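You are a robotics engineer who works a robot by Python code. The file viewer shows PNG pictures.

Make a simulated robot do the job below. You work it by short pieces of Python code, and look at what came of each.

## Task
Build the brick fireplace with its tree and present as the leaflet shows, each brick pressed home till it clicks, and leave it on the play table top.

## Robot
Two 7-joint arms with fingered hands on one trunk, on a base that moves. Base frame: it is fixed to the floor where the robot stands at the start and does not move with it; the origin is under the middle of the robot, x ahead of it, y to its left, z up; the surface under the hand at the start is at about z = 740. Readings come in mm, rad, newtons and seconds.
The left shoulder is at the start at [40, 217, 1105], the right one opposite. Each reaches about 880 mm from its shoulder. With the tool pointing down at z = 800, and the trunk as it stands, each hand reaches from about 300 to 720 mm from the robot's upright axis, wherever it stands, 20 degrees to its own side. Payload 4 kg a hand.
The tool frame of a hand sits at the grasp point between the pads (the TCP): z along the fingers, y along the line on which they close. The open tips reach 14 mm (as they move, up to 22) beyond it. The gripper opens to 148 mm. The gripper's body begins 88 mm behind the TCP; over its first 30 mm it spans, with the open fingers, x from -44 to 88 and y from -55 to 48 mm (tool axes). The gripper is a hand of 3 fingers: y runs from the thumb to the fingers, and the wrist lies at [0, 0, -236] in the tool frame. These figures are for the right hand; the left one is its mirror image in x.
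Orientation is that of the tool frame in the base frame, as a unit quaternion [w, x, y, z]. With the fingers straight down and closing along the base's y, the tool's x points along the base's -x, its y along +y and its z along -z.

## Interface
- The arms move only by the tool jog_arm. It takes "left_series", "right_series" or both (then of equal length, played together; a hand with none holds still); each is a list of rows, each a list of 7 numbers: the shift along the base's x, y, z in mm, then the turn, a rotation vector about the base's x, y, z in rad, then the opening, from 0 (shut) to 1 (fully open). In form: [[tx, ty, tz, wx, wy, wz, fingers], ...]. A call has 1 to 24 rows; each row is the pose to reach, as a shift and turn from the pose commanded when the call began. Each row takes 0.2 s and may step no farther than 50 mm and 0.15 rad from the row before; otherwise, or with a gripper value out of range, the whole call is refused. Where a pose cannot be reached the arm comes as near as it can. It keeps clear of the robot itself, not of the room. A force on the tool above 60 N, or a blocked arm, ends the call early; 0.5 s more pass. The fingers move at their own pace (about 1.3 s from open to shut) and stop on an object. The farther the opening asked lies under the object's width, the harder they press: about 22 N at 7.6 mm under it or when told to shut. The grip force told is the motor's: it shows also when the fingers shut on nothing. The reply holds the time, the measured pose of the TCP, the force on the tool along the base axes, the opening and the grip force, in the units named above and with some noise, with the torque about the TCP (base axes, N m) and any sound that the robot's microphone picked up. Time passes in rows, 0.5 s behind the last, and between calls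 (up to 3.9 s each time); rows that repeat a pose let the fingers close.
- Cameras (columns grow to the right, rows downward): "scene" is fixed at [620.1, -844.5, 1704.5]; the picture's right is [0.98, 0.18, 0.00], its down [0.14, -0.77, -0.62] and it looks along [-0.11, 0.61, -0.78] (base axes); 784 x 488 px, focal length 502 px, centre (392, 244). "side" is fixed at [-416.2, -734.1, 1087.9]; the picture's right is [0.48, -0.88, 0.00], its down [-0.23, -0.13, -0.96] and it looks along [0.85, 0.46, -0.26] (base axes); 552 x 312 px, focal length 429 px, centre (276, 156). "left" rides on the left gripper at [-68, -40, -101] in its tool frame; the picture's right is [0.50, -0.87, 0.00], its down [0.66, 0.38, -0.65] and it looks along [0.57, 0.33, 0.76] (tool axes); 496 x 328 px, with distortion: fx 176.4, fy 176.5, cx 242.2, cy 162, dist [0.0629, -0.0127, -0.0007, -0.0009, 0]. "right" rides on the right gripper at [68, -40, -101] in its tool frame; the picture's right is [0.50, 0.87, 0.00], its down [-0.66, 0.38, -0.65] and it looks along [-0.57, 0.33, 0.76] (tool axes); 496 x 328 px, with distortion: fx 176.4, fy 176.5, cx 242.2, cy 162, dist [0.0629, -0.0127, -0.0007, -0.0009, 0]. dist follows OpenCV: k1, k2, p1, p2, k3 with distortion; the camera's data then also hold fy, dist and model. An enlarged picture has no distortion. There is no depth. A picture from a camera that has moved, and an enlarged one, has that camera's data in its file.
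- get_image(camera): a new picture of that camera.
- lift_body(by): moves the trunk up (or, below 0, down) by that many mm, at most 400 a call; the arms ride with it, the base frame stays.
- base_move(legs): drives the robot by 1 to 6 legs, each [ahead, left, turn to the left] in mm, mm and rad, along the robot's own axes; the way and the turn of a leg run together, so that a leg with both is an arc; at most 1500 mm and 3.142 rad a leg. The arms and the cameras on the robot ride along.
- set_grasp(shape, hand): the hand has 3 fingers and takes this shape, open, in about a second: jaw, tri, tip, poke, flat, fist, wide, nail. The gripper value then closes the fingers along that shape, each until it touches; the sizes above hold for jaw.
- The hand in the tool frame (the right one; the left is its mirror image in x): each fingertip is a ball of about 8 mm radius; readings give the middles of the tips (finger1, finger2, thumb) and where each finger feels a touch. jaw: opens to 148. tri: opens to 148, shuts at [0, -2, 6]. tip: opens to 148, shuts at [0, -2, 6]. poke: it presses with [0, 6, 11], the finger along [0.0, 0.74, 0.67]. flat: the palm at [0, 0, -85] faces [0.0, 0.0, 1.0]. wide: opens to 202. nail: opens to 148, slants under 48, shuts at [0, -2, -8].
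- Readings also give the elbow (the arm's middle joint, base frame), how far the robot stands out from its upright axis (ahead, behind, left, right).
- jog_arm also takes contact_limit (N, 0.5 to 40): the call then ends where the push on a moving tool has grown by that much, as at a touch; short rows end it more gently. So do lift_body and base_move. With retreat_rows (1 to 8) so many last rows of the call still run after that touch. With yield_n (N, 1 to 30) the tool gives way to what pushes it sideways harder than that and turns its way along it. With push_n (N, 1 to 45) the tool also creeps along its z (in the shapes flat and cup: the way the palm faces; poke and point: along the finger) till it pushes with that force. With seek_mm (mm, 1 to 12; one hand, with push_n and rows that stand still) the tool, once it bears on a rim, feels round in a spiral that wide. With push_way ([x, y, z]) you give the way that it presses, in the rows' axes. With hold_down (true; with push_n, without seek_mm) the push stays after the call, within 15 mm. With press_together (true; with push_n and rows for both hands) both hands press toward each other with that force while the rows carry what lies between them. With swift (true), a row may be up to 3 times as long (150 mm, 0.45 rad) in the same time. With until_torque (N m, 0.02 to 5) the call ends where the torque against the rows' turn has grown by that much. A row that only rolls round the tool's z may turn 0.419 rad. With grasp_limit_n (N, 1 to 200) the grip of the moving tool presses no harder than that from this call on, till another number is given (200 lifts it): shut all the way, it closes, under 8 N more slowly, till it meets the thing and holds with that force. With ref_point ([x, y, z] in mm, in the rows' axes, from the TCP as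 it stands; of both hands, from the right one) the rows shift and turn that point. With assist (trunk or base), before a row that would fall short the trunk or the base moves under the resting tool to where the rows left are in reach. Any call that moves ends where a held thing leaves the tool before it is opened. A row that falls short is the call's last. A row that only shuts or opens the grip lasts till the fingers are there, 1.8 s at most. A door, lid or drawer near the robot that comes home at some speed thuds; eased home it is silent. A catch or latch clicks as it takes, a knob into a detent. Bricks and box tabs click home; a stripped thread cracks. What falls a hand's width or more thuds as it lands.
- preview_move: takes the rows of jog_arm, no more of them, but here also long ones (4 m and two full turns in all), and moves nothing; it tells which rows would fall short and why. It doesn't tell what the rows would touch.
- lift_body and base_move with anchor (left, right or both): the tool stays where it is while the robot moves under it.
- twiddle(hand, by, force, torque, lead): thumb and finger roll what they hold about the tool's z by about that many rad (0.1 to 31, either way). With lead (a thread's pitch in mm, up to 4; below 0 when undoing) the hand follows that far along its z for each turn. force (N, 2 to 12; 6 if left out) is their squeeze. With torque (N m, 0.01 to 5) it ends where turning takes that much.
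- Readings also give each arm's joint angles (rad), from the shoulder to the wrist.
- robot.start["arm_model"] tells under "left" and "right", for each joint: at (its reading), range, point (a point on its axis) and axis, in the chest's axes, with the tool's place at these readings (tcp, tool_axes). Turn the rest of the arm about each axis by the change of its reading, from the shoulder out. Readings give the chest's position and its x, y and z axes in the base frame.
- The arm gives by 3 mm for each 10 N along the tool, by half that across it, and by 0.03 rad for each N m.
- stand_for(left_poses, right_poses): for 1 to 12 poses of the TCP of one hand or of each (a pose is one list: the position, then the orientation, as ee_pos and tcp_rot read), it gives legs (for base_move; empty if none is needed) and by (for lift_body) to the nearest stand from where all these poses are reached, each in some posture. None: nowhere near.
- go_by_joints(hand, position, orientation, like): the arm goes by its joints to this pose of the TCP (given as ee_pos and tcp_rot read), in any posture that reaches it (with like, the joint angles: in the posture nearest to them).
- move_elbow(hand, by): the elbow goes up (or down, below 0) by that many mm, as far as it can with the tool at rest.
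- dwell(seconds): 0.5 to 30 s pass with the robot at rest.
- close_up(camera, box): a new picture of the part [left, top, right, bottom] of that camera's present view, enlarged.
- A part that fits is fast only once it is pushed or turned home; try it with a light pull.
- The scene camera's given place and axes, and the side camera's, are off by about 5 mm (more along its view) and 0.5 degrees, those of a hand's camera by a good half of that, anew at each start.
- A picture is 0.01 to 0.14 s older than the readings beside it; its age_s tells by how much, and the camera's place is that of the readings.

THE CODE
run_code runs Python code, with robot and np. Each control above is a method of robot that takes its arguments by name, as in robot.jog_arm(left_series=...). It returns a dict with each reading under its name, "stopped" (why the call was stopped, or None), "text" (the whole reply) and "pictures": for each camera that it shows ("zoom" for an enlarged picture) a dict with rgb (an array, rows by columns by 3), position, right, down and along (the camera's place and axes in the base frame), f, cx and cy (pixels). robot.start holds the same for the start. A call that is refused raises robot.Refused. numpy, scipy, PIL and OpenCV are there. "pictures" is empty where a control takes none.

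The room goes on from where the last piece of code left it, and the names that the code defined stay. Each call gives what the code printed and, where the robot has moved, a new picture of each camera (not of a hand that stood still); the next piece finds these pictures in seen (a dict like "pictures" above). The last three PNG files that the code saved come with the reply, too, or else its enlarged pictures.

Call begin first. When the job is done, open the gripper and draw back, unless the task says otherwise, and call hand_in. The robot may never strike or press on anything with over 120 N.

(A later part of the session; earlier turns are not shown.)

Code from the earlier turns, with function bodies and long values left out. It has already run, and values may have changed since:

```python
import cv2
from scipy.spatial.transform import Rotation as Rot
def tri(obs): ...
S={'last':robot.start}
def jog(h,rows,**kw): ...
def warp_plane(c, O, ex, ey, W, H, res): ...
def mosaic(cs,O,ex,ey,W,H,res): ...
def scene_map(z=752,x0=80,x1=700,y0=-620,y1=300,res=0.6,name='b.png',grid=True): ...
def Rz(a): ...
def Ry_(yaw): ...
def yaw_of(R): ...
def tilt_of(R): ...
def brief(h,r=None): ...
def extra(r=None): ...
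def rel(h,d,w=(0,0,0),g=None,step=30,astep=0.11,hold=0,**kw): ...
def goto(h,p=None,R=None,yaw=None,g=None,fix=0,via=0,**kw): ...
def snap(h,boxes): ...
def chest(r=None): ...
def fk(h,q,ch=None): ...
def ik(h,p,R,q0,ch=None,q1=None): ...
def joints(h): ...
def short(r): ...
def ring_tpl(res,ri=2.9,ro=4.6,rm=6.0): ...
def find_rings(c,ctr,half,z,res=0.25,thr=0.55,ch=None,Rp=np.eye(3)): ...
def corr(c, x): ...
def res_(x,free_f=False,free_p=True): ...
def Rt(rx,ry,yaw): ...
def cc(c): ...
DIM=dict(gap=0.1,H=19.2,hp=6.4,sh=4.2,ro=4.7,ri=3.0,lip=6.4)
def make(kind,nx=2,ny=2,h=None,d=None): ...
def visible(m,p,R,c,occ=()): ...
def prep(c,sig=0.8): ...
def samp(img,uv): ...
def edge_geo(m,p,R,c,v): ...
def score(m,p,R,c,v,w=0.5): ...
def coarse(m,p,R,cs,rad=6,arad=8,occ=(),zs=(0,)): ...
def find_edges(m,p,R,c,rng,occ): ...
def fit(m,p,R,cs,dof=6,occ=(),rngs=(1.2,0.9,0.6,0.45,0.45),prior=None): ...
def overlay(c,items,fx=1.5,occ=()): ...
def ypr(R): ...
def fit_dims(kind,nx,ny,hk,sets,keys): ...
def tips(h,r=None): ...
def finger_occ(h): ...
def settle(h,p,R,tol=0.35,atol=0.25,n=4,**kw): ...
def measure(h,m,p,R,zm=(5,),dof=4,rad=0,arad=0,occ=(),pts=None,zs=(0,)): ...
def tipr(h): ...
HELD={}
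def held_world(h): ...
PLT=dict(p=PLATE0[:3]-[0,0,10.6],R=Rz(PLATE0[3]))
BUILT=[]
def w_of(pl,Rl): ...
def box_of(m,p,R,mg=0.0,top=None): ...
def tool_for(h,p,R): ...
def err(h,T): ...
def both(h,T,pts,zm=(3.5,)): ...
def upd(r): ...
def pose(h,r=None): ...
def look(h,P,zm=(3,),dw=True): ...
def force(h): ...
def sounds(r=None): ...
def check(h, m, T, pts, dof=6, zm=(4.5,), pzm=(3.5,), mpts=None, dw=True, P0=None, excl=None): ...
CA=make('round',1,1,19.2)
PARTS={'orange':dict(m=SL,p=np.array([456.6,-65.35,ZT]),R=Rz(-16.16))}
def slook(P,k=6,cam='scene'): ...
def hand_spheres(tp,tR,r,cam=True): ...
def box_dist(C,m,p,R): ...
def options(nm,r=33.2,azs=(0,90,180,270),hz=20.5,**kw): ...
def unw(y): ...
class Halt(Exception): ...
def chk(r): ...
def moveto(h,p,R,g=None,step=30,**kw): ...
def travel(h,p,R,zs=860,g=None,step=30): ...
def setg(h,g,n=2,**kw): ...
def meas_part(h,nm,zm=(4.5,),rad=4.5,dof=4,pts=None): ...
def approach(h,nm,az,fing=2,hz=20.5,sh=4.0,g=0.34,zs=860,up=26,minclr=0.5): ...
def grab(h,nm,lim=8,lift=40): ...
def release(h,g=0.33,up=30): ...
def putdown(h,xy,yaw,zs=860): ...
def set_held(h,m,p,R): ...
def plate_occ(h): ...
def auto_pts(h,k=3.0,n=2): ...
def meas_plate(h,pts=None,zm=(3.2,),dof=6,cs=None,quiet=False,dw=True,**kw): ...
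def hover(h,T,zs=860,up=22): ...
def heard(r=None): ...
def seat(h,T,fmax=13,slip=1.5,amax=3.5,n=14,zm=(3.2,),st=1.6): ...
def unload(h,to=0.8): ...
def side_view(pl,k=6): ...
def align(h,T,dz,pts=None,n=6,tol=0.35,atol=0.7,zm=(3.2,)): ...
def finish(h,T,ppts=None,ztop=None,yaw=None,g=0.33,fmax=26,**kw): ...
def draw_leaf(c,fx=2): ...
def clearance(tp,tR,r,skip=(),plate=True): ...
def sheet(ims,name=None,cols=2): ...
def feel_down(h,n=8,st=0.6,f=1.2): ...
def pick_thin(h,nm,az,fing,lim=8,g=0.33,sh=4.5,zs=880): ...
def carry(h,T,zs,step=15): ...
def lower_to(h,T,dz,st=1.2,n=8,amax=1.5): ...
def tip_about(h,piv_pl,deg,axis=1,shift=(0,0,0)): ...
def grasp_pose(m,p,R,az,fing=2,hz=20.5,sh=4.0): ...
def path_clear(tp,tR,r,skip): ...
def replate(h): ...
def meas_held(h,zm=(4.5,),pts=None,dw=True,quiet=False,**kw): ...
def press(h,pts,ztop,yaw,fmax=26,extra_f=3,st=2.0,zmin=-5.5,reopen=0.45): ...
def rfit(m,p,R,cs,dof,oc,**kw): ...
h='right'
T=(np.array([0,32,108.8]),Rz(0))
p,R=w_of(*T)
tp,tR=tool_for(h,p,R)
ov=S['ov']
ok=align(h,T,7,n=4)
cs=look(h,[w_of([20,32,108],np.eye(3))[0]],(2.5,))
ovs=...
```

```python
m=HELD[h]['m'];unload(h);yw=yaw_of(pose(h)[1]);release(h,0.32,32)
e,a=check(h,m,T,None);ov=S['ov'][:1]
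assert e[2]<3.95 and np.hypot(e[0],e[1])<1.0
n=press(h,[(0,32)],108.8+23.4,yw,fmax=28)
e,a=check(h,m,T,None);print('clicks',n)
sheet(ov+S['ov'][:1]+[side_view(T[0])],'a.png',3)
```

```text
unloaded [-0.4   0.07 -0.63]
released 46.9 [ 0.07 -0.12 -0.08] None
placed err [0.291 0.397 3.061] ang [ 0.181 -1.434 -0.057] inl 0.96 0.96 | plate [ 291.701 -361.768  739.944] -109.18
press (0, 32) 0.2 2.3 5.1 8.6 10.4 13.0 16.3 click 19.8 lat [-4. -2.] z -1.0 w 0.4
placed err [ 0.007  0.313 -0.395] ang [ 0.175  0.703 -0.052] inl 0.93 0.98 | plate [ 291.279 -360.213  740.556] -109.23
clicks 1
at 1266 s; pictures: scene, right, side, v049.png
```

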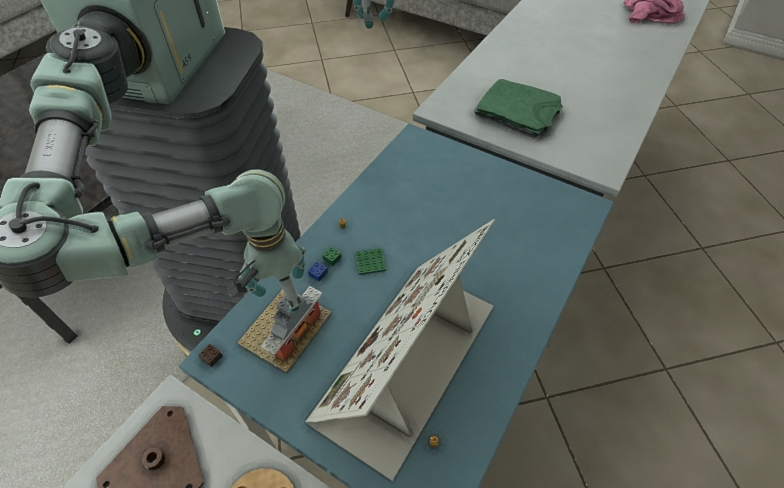

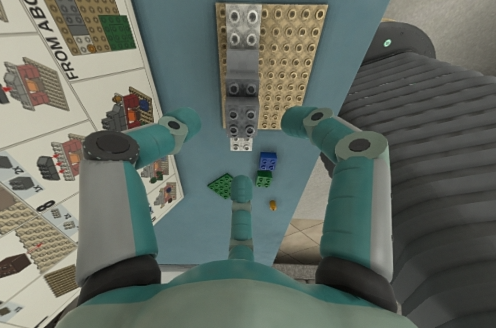

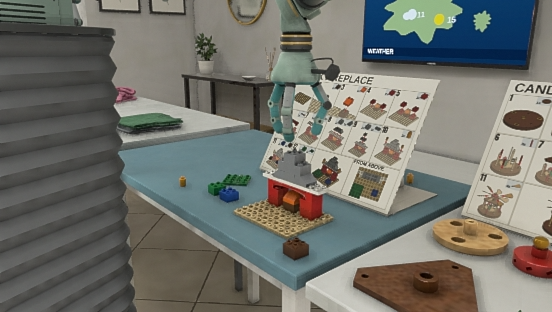

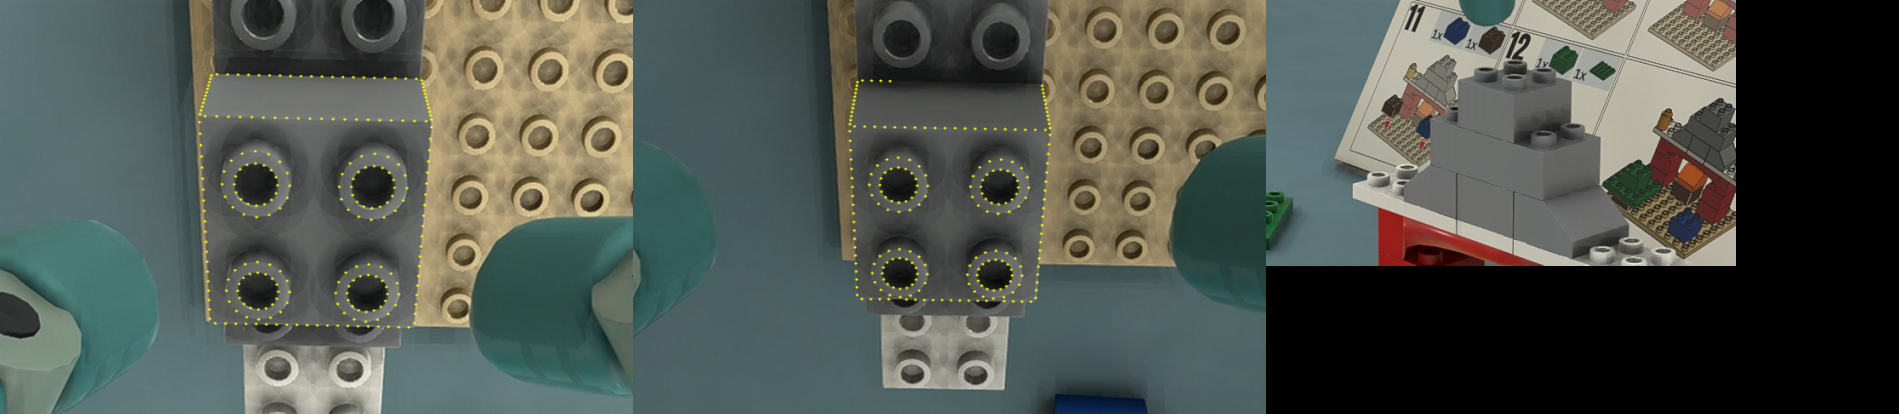

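```python
BUILT.append((m,T[0],T[1],'grey_a'))
import os;print(os.getcwd())
from PIL import Image
im=Image.open('leaflet_full.png');print(im.size)
print([(nm,pl) for mm,pl,Rl,nm in BUILT])
print({k:(v['p'].round(1),round(ypr(v['R'])[0],1)) for k,v in PARTS.items()})
print({k:v for k,v in CA.items() if k not in('P','T','N1','N2','K')})
sheet([np.array(im.convert('RGB'))],cols=1)
```

```text
/workdir/runs/start0
(1760, 1240)
[('brown1', array([ 0. , 32. ,  6.4])), ('orange', array([ 0. , 32. , 25.6])), ('red4', array([-48. ,  32. ,   6.4])), ('red3', array([48. , 32. ,  6.4])), ('red1', array([-48. ,  32. ,  25.6])), ('red2', array([48. , 32. , 25.6])), ('arch', array([ 0. , 32. , 44.8])), ('white22', array([ 0., 32., 64.])), ('white24a', array([-48.,  32.,  64.])), ('white24b', array([48., 32., 64.])), ('slope_b', array([-32. ,  32. ,  70.4])), ('grey_b', array([ 0. , 32. , 70.4])), ('slope_a', array([32. , 32. , 70.4])), ('grey24', array([ 0. , 32. , 89.6])), ('grey_a', array([  0. ,  32. , 108.8]))]
{'candle_a': (array([341.1, -60.7, 739.8]), np.float64(-2.6)), 'green22': (array([ 341.4, -164.3,  739.8]), np.float64(-116.6)), 'blue': (array([ 320.8, -210.1,  739.8]), np.float64(-112.2)), 'green44': (array([ 432.3, -157.8,  739.8]), np.float64(-68.6)), 'brown2': (array([ 162.2, -453.8,  739.8]), np.float64(-114.0)), 'candle_b': (array([ 637.1, -541.3,  739.8]), np.float64(-2.6))}
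{'studs': array([[0., 0.]]), 'h': 19.2, 'a': 7.72, 'b': 7.72, 'd': {'gap': 0.28, 'H': 19.2, 'hp': 6.4, 'sh': 4.2, 'ro': 4.62, 'ri': 2.96, 'lip': 6.4}, 'kind': 'round', 'nx': 1, 'ny': 1}
at 1266 s; pictures: v050.png
```

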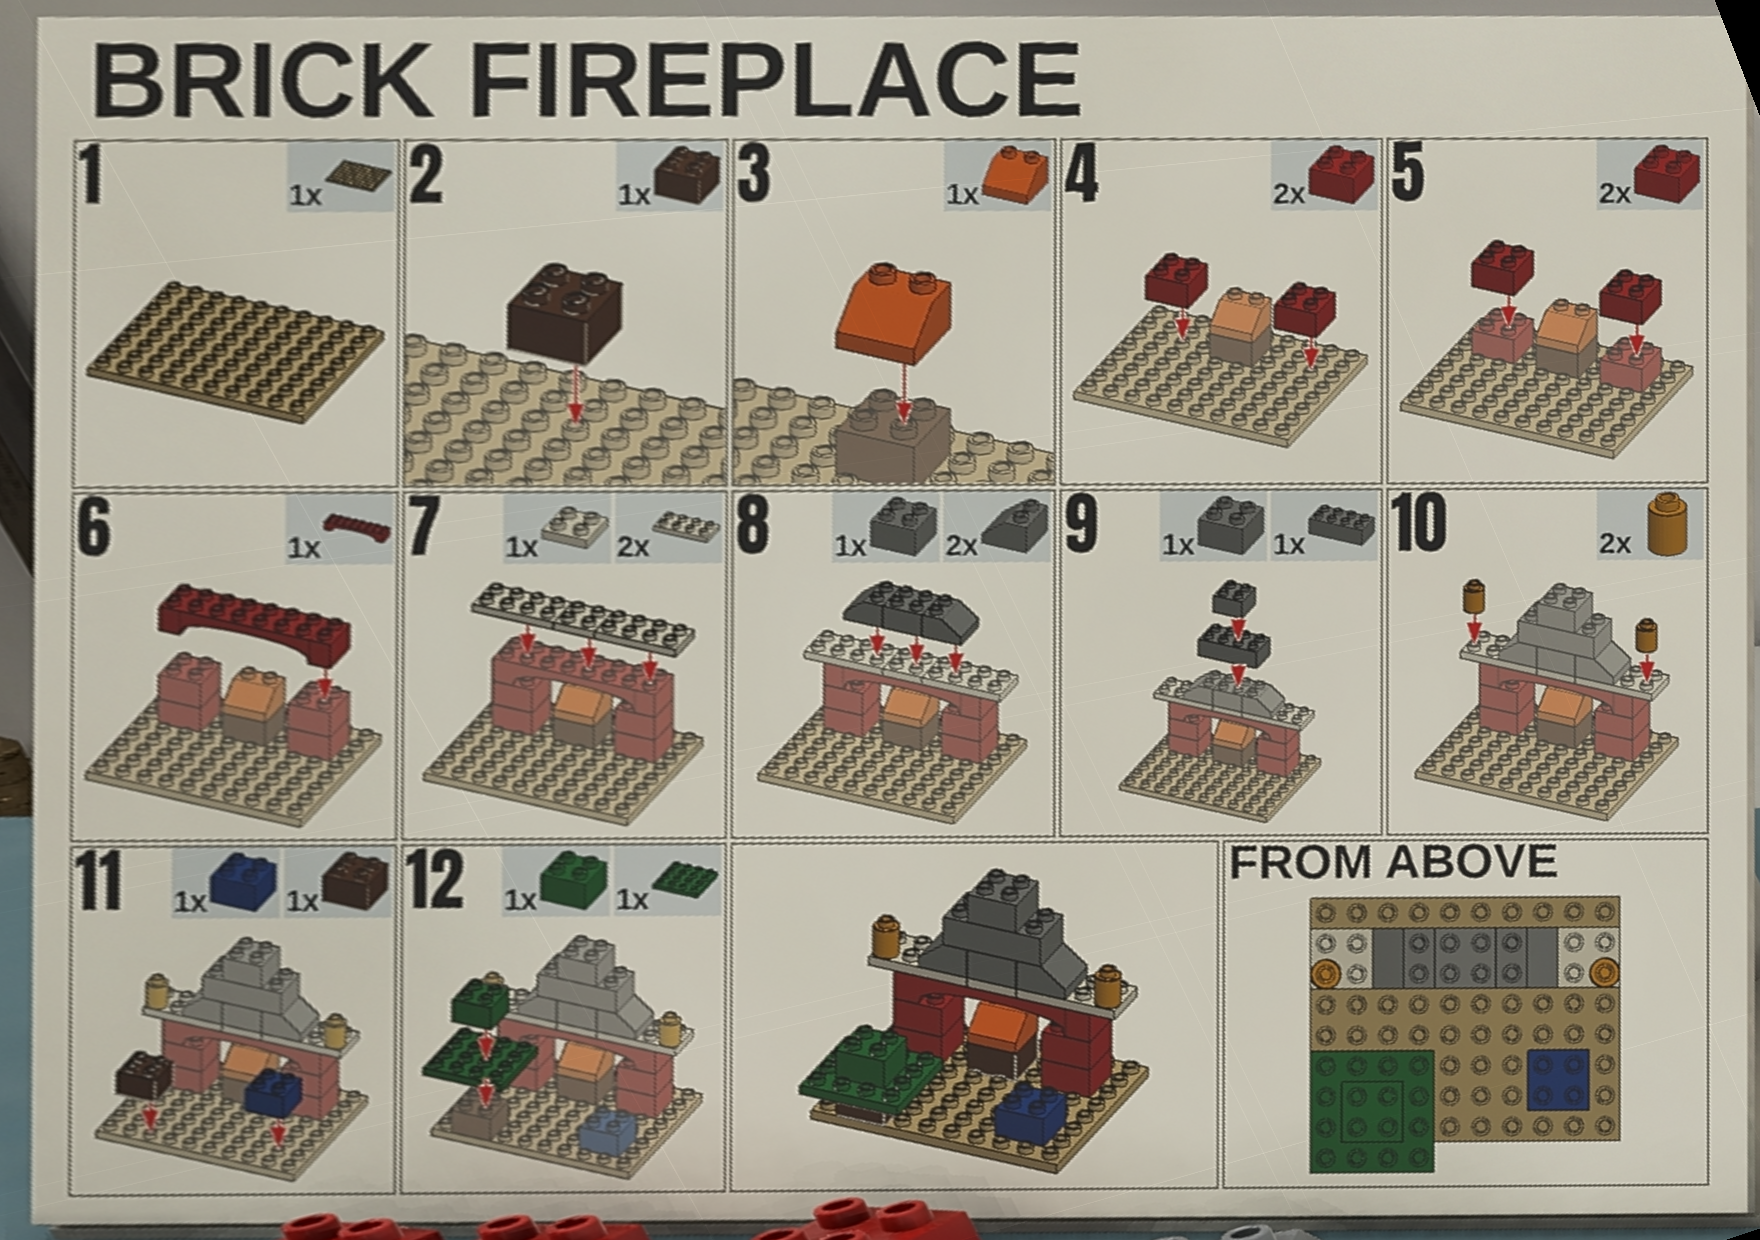

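```python
for X,yaws in ((-72,(41,161,-79)),(72,(-19,101,221))):
    P=w_of([X,24,70.4+21],np.eye(3))[0]
    for y in yaws: print(X,y,clearance(P,Ry_(y),24))
approach(h,'candle_a',73.6,fing=2,hz=21,g=0.25,zs=925,up=30)
sheet(S['ov']+[slook(pose(h)[0],6,'side')['rgb']],cols=2)
```

```text
-72 41 [(1.4, 'white24a'), (5.5, 'slope_b')]
-72 161 [(1.4, 'white24a'), (5.5, 'slope_b')]
-72 -79 [(1.4, 'white24a'), (5.5, 'slope_b')]
72 -19 [(1.4, 'white24b'), (5.4, 'slope_a')]
72 101 [(1.4, 'white24b'), (5.4, 'slope_a')]
72 221 [(1.4, 'white24b'), (5.4, 'slope_a')]
candle_a [341.297 -59.539 737.806] [-2.6  0.   0. ] moved [ 0.23   1.175 -1.994] {'inl': 0.91, 'mad': 0.081, 'n': 81}
clearance [(47.9, 'green44'), (53.0, 'green22')] yaw 41
candle_a [342.62  -60.108 738.765] [-2.6  0.   0. ] moved [ 1.323 -0.568  0.959] {'inl': 0.96, 'mad': 0.056, 'n': 78}
candle_a [341.247 -59.74  738.017] [-2.6  0.   0. ] moved [-1.372  0.368 -0.748] {'inl': 0.92, 'mad': 0.049, 'n': 77}
at grasp, off by [-0.388  0.559  0.247] F [-0.17  0.14  0.05]
at 1277 s; pictures: scene, right, side, v051.png
```

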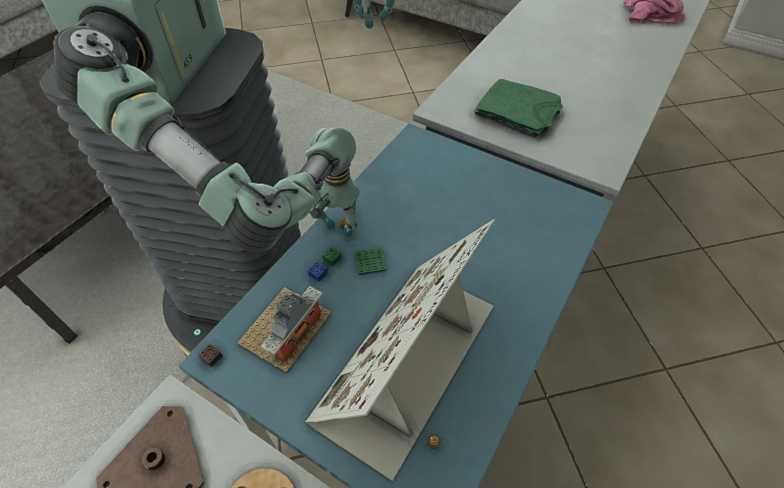

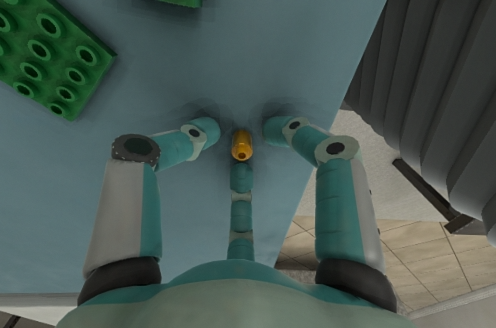

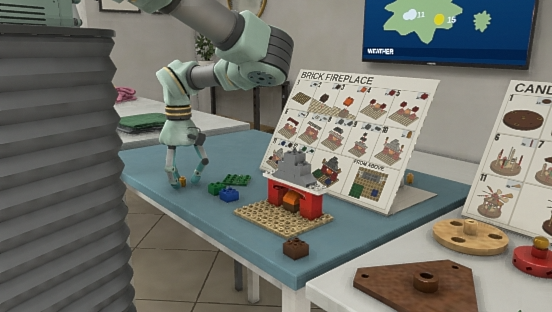

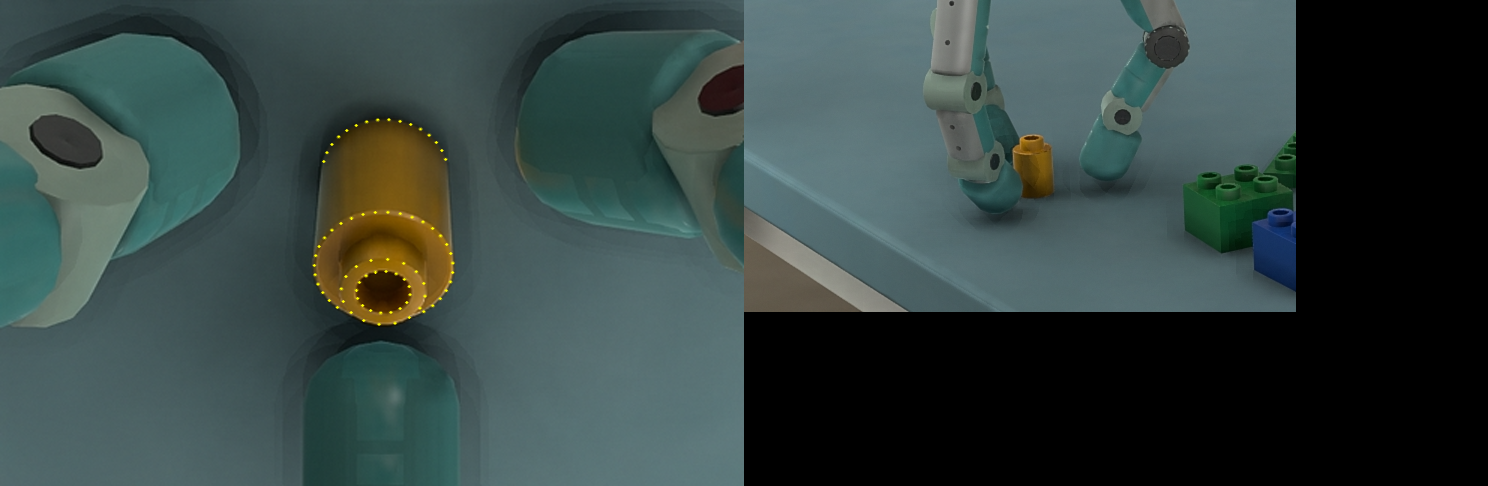

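```python
q=PARTS['candle_a'];cs=look(h,[q['p']+[0,0,12]],(6,9))
sheet([cv2.resize(c['rgb'],None,fx=1.8,fy=1.8,interpolation=cv2.INTER_CUBIC) for c in cs],cols=2)
```

```text
at 1277 s; pictures: scene, side, v052.png
```

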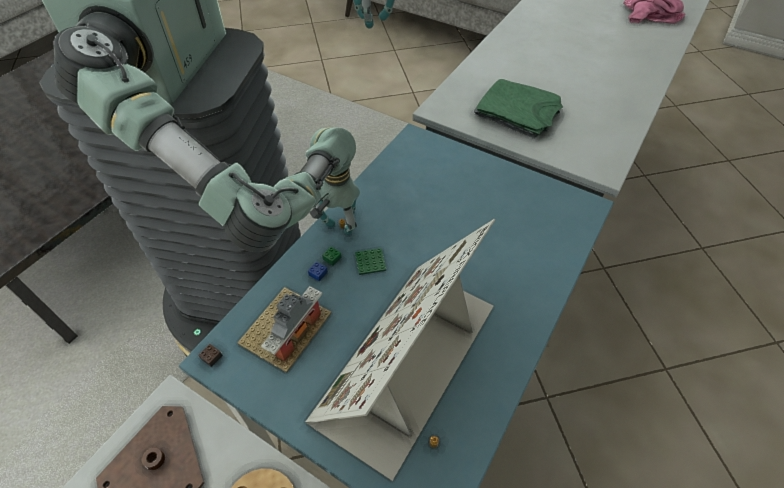

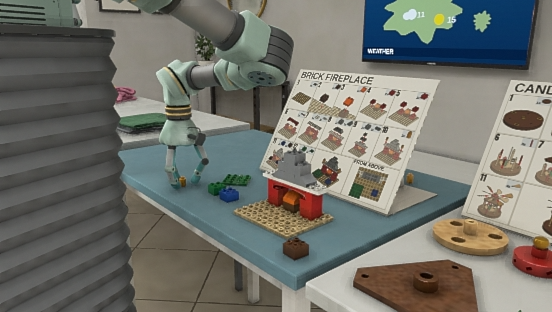

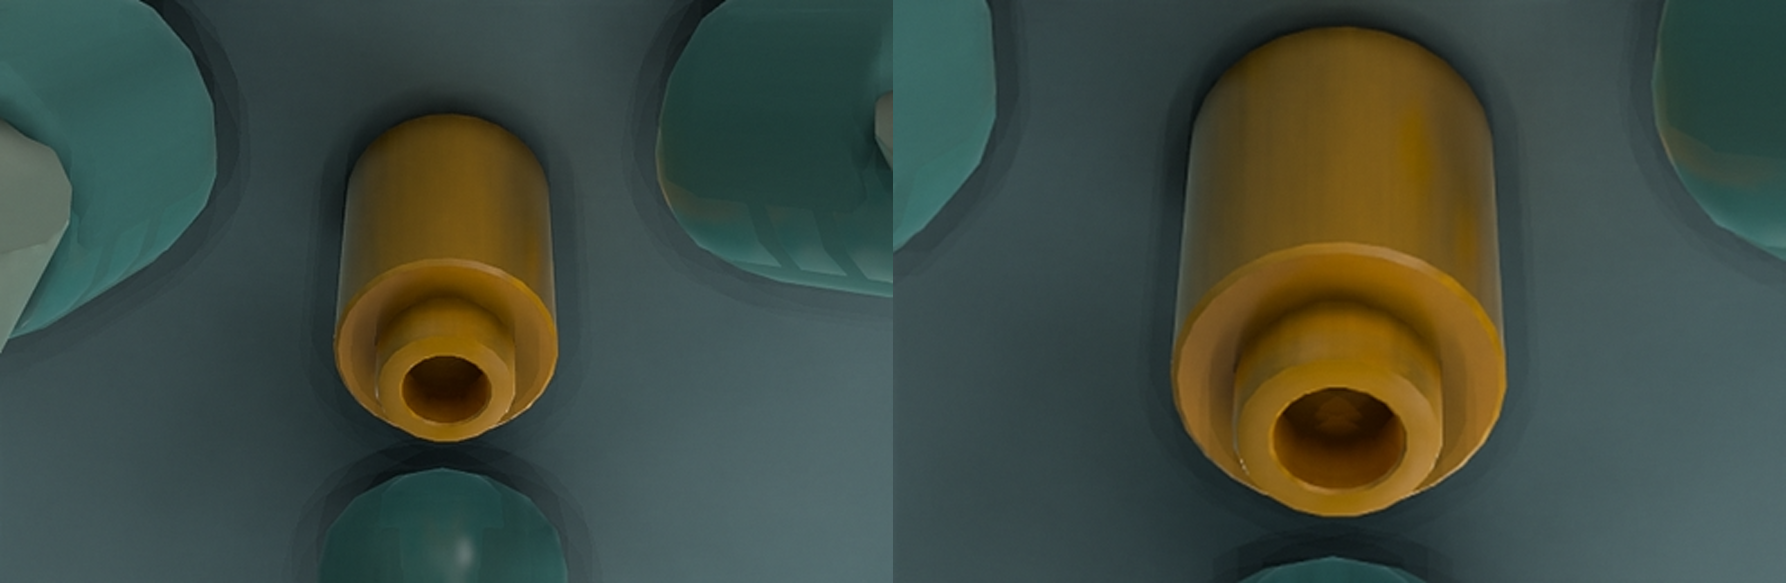

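```python
d2=dict(DIM);d2['rr']=7.72
CA=make('round',1,1,d=d2);CA['zm']=(6,);CA['pts']=[[0,0,12]]
for k in ('candle_a','candle_b'): PARTS[k]['m']=CA
q=PARTS['candle_a']
for rr in (7.8,7.72,7.6,7.5):
    d3=dict(DIM);d3['rr']=rr;mm=make('round',1,1,d=d3);p,R,info=fit(mm,q['p'],q['R'],cs[:1],'t');print(rr,p,(p-cs[0]['tcp'])@cs[0]['Rt'],info)
tipr(h)
set_held(h,CA,q['p'],q['R']);HELD[h]['nm']='candle_a'
r=setg(h,0,3,grasp_limit_n=7);r=upd(robot.dwell(seconds=1.0));brief(h);tipr(h)
print(np.array(S['last'][h+'_fingertips']))
cs=look(h,[q['p']+[0,0,12]],(6,))
for dof in ('t',5):
    p,R,info=fit(CA,q['p'],q['R'],cs,dof,finger_occ(h));print(dof,p,ypr(R),(p-cs[0]['tcp'])@cs[0]['Rt'],info)
sheet([overlay(cs[0],[(CA,p,R)],1.5),slook(pose(h)[0],6,'side')['rgb']],cols=2)
```

```text
7.8 [341.188 -59.822 738.144] [ 0.099  0.692 20.625] {'inl': 0.92, 'mad': 0.047, 'n': 77}
7.72 [341.054 -60.167 738.638] [ 0.426  0.519 20.131] {'inl': 0.94, 'mad': 0.052, 'n': 77}
7.6 [340.827 -60.62  739.302] [ 0.892  0.325 19.465] {'inl': 0.93, 'mad': 0.082, 'n': 76}
7.5 [340.652 -61.088 739.948] [ 1.328  0.086 18.818] {'inl': 0.91, 'mad': 0.085, 'n': 76}
  tips r [25.73  26.    25.702] az [ 28.557 149.49  -90.669] z [5.8 5.6 6.2]
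right p=[341.6 -59.4 758.4] yaw=41.22 tilt=0.11 F=[0.5, 0.3, -0.2] T=[0.03, -0.01, 0.01] w=12.2 gf=7.3 stop=None | right_touch: [[5.5, 2.8, 5.6], [-6.9, 3.1, 5.9], [-0.6, -9.7, 5.9]]
  tips r [12.841 12.366 15.308] az [ 28.361 149.91  -91.872] z [6.7 5.8 6. ]
[[ 11.3   6.1   6.7]
 [-10.7   6.2   5.8]
 [ -0.5 -15.3   6. ]]
t [341.21  -59.415 738.493] [-2.6  0.   0. ] [-0.183  0.98  20.28 ] {'inl': 0.51, 'mad': 0.215, 'n': 55}
5 [343.059 -59.493 738.998] [-2.63  -3.969 -1.566] [-1.527 -0.294 19.782] {'inl': 0.63, 'mad': 0.148, 'n': 55}
at 1281 s; pictures: scene, right, side, v053.png
```

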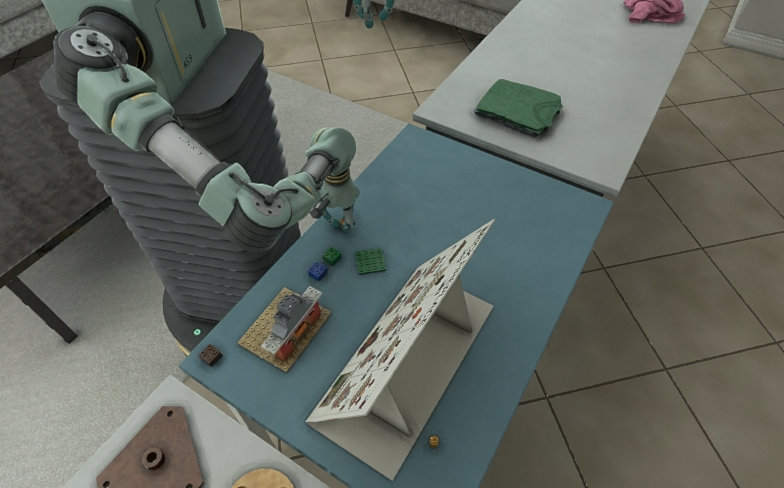

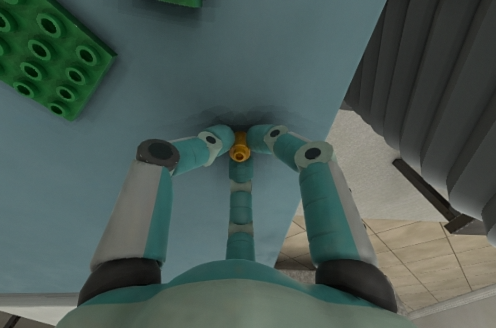

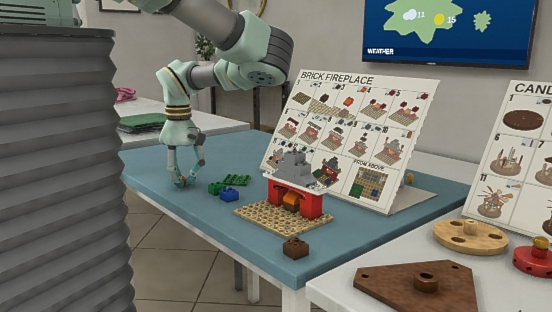

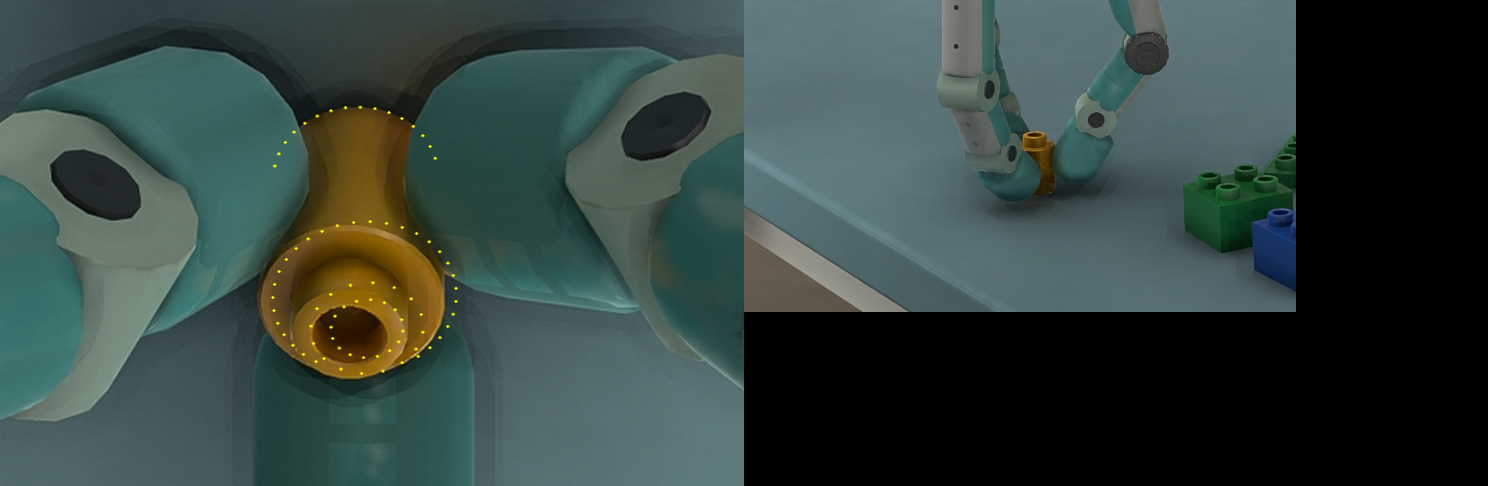

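```python
def make_round(rr=7.66,H=19.2,ro=4.62,ri=2.96,sh=4.2,ch=0.15):
    P=[];T=[];N1=[];N2=[];K=[];up=np.array([0,0,1.])
    for z,r_,n2 in ((ch*0.5,rr,-up),(H-ch,rr,up)):
        for t in np.arange(72)*np.pi/36:
            u=np.array([np.cos(t),np.sin(t),0]);P.append(u*r_+[0,0,z]);T.append([-u[1],u[0],0]);N1.append(u);N2.append(n2);K.append(0)
    for k,r_ in ((1,ro),(2,ri)):
        for t in np.arange(32)*np.pi/16:
            P.append([r_*np.cos(t),r_*np.sin(t),H+sh]);T.append([-np.sin(t),np.cos(t),0]);N1.append(up);N2.append(up);K.append(k)
    return dict(P=np.array(P),T=np.array(T),N1=np.array(N1),N2=np.array(N2),K=np.array(K),studs=np.array([[0.,0]]),h=H,a=7.72,b=7.72,d=DIM,kind='round',nx=1,ny=1,zm=(6,),pts=[[0,0,12]])
CA=make_round()
def cfit(p,R,cs,oc,dof=5,rad=1.6,tl=4):
    res=[];top=p+R[:,2]*21
    starts=[(dx,dy) for dx in (-rad,0,rad) for dy in (-rad,0,rad)]
    for dx,dy in starts:
        try: res.append(fit(CA,p+[dx,dy,0],R,cs,dof,oc,(1.3,0.9,0.6,0.4)))
        except Exception as e: pass
    best=max(res,key=lambda r:r[2]['inl']-r[2]['mad'])
    if best[2]['inl']<0.9 and dof==5:
        p0,R0=best[:2];top=p0+R0[:,2]*21
        for w in ([tl,0,0],[-tl,0,0],[0,tl,0],[0,-tl,0]):
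            R1=Rot.from_rotvec(np.radians(w)).as_matrix()@R0
            try: res.append(fit(CA,top-R1[:,2]*21,R1,cs,dof,oc,(0.9,0.6,0.4)))
            except Exception as e: pass
        best=max(res,key=lambda r:r[2]['inl']-r[2]['mad'])
    return best
def tip_occ(h):
    p,R=pose(h);return finger_occ(h)
q=PARTS['candle_a'];q['m']=CA;PARTS['candle_b']['m']=CA
p,R,info=cfit(q['p'],q['R'],cs,finger_occ(h));print(p,ypr(R),(p-cs[0]['tcp'])@cs[0]['Rt'],info)
ov=[overlay(cs[0],[(CA,p,R)],1.5,finger_occ(h))]
set_held(h,CA,p,R)
chk(rel(h,[0,0,25],step=5));upd(robot.dwell(seconds=1));brief(h);tipr(h)
cs=look(h,[held_world(h)[0]+[0,0,12]],(6,))
p,R,info=cfit(*held_world(h),cs,finger_occ(h));print(p,ypr(R),(p-cs[0]['tcp'])@cs[0]['Rt'],(p+R[:,2]*14-cs[0]['tcp'])@cs[0]['Rt'],info)
ov+=[overlay(cs[0],[(CA,p,R)],1.5,finger_occ(h))]
sheet(ov+[slook(pose(h)[0],6,'side')['rgb']],cols=2)
```

```text
[342.261 -60.841 741.255] [-2.599  0.172 -2.235] [-0.049 -0.791 17.52 ] {'inl': 0.96, 'mad': 0.034, 'n': 136}
right p=[345.  -61.4 782.5] yaw=40.96 tilt=0.36 F=[-0.6, -1.0, -0.5] T=[-0.03, 0.02, 0.01] w=11.9 gf=6.9 stop=None | right_touch: [[6.1, 3.8, 5.6], [-7.0, 3.2, 6.4], [0.2, -9.0, 4.8]]
  tips r [12.54  13.372 14.2  ] az [ 32.296 152.86  -89.597] z [6.1 5.5 5.8]
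[344.849 -61.545 767.129] [-2.61  -0.985 -0.778] [-0.367 -0.841 17.872] [ 0.017 -0.797  3.878] {'inl': 0.98, 'mad': 0.045, 'n': 122}
at 1284 s; pictures: scene, right, side, v054.png
```

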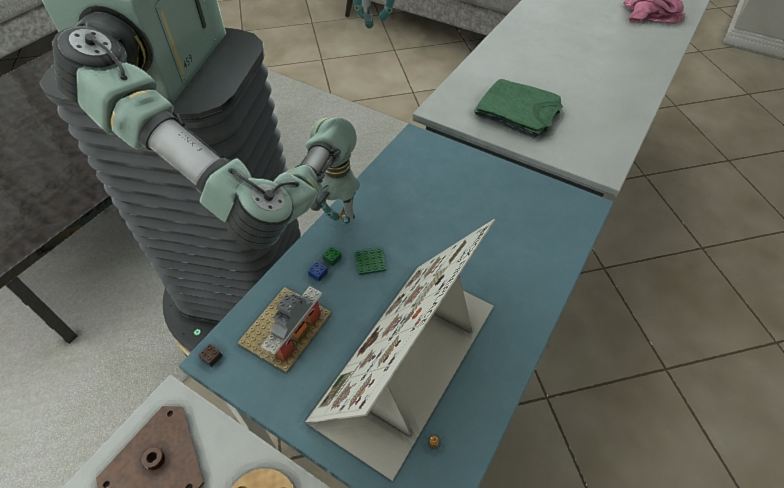

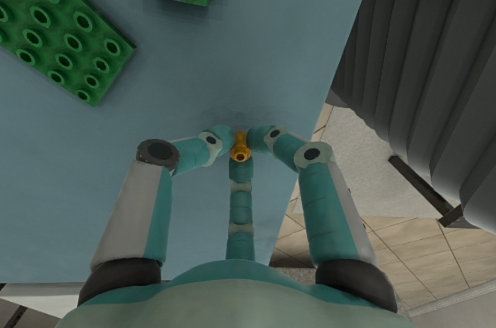

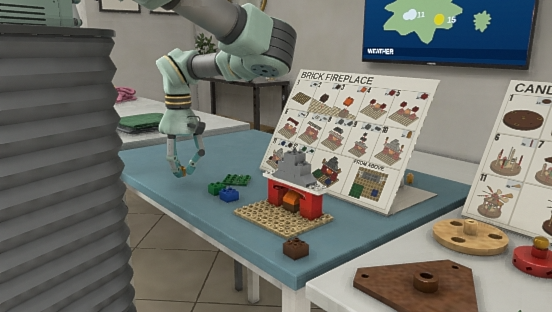

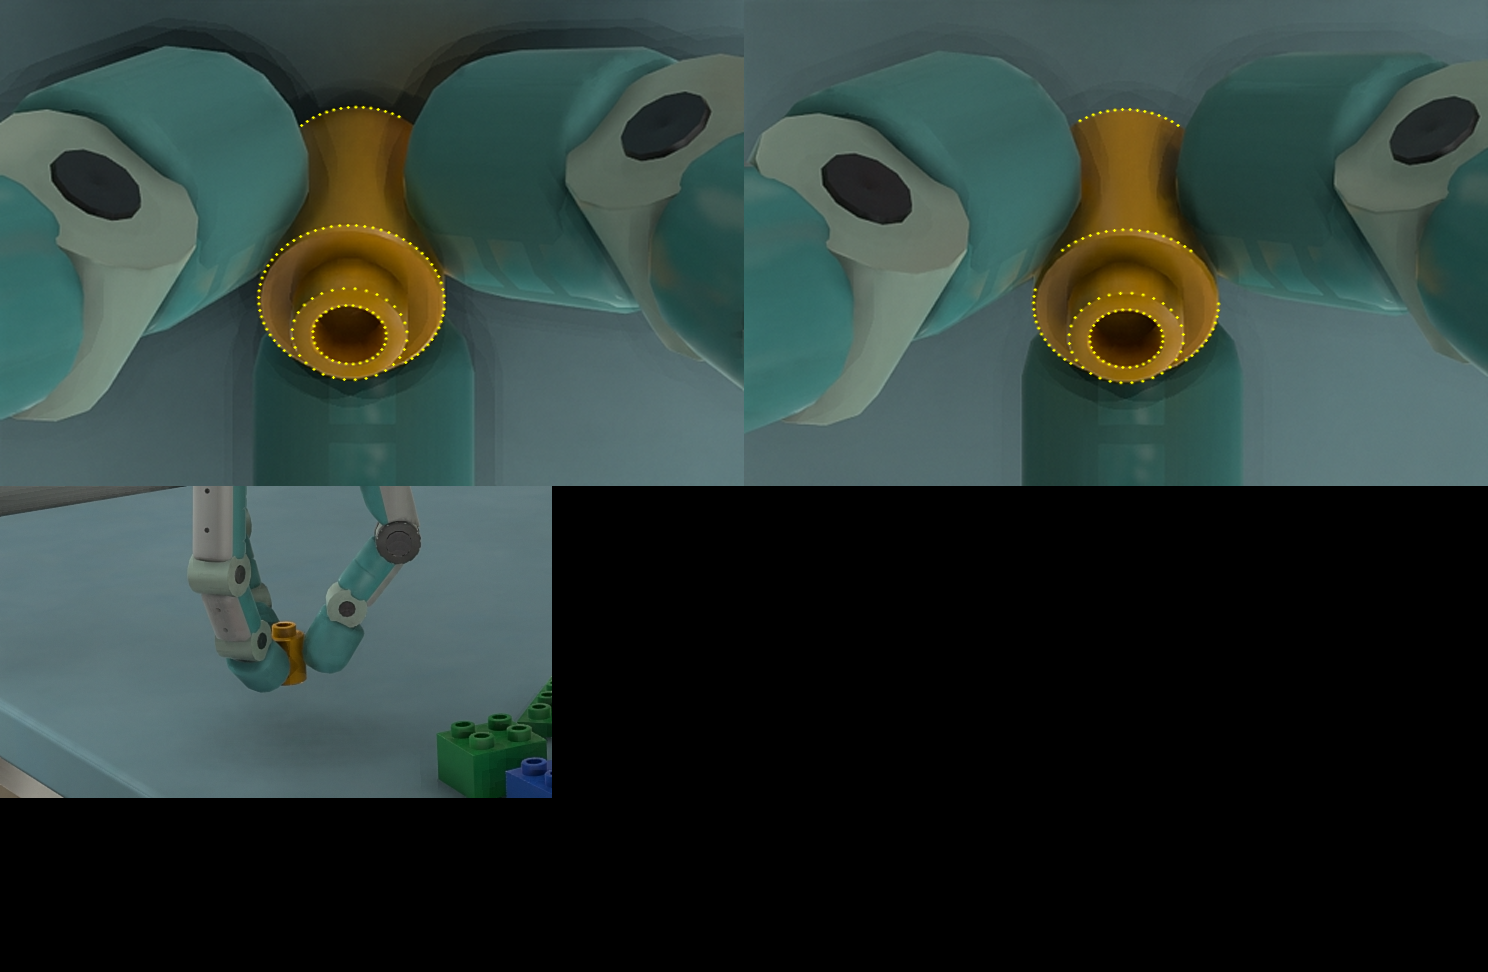

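```python
_rfit_old=rfit
def rfit(m,p,R,cs,dof,oc,**kw):
    if m['kind']=='round': return cfit(p,R,cs,oc,5 if dof==6 else 't')
    return _rfit_old(m,p,R,cs,dof,oc,**kw)
set_held(h,CA,p,R);HELD[h]['nm']='candle_a';PARTS.pop('candle_a')
Tc=(np.array([-72,24,70.4]),Rz(106.5));T=Tc
p,R=w_of(*T);tp,tR=tool_for(h,p,R);print(tp,yaw_of(tR),tilt_of(tR),path_clear(tp+[0,0,4],tR,24,()))
chk(rel(h,[0,0,870-pose(h)[0][2]],step=15))
moveto(h,np.r_[tp[:2]+PLT['R'][:2,0]*-25,870],tR,step=15)
moveto(h,np.r_[tp[:2],tp[2]+25],tR,step=6)
meas_held(h);ov=S['ov'];replate(h);ov+=S['ov']
e,a=both(h,T,None,(3.2,))
sheet(ov+S['ov'][1:]+[side_view(T[0])],'a.png',2)
```

```text
[ 337.121 -299.15   828.678] 40.89516298724194 1.6502558530435385 [(2.2, 'white24a'), (6.3, 'slope_b'), (14.6, 'grey24')]
held in tool [ 0.102 -0.739 17.584] moved [ 0.469  0.102 -0.288] turned [-0.154  1.422 -0.009] world [ 335.449 -300.998  837.431] [-2.704  1.343  1.223] {'inl': 0.99, 'mad': 0.048, 'n': 127}
replate [(0.98, 0, 0), (0.92, 1, 0), (0.8, -1, 0)] [ 291.932 -361.642  739.616] [-109.153    0.206   -0.094]
err [-0.296 -3.362 26.577] ang [-0.699 -1.545  0.118] inl 0.99 1.0 | plate [ 291.887 -361.585  739.702] -109.15 | in tool [ 0.056 -0.693 17.67 ]
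at 1293 s; pictures: scene, right, side, v055.png
```

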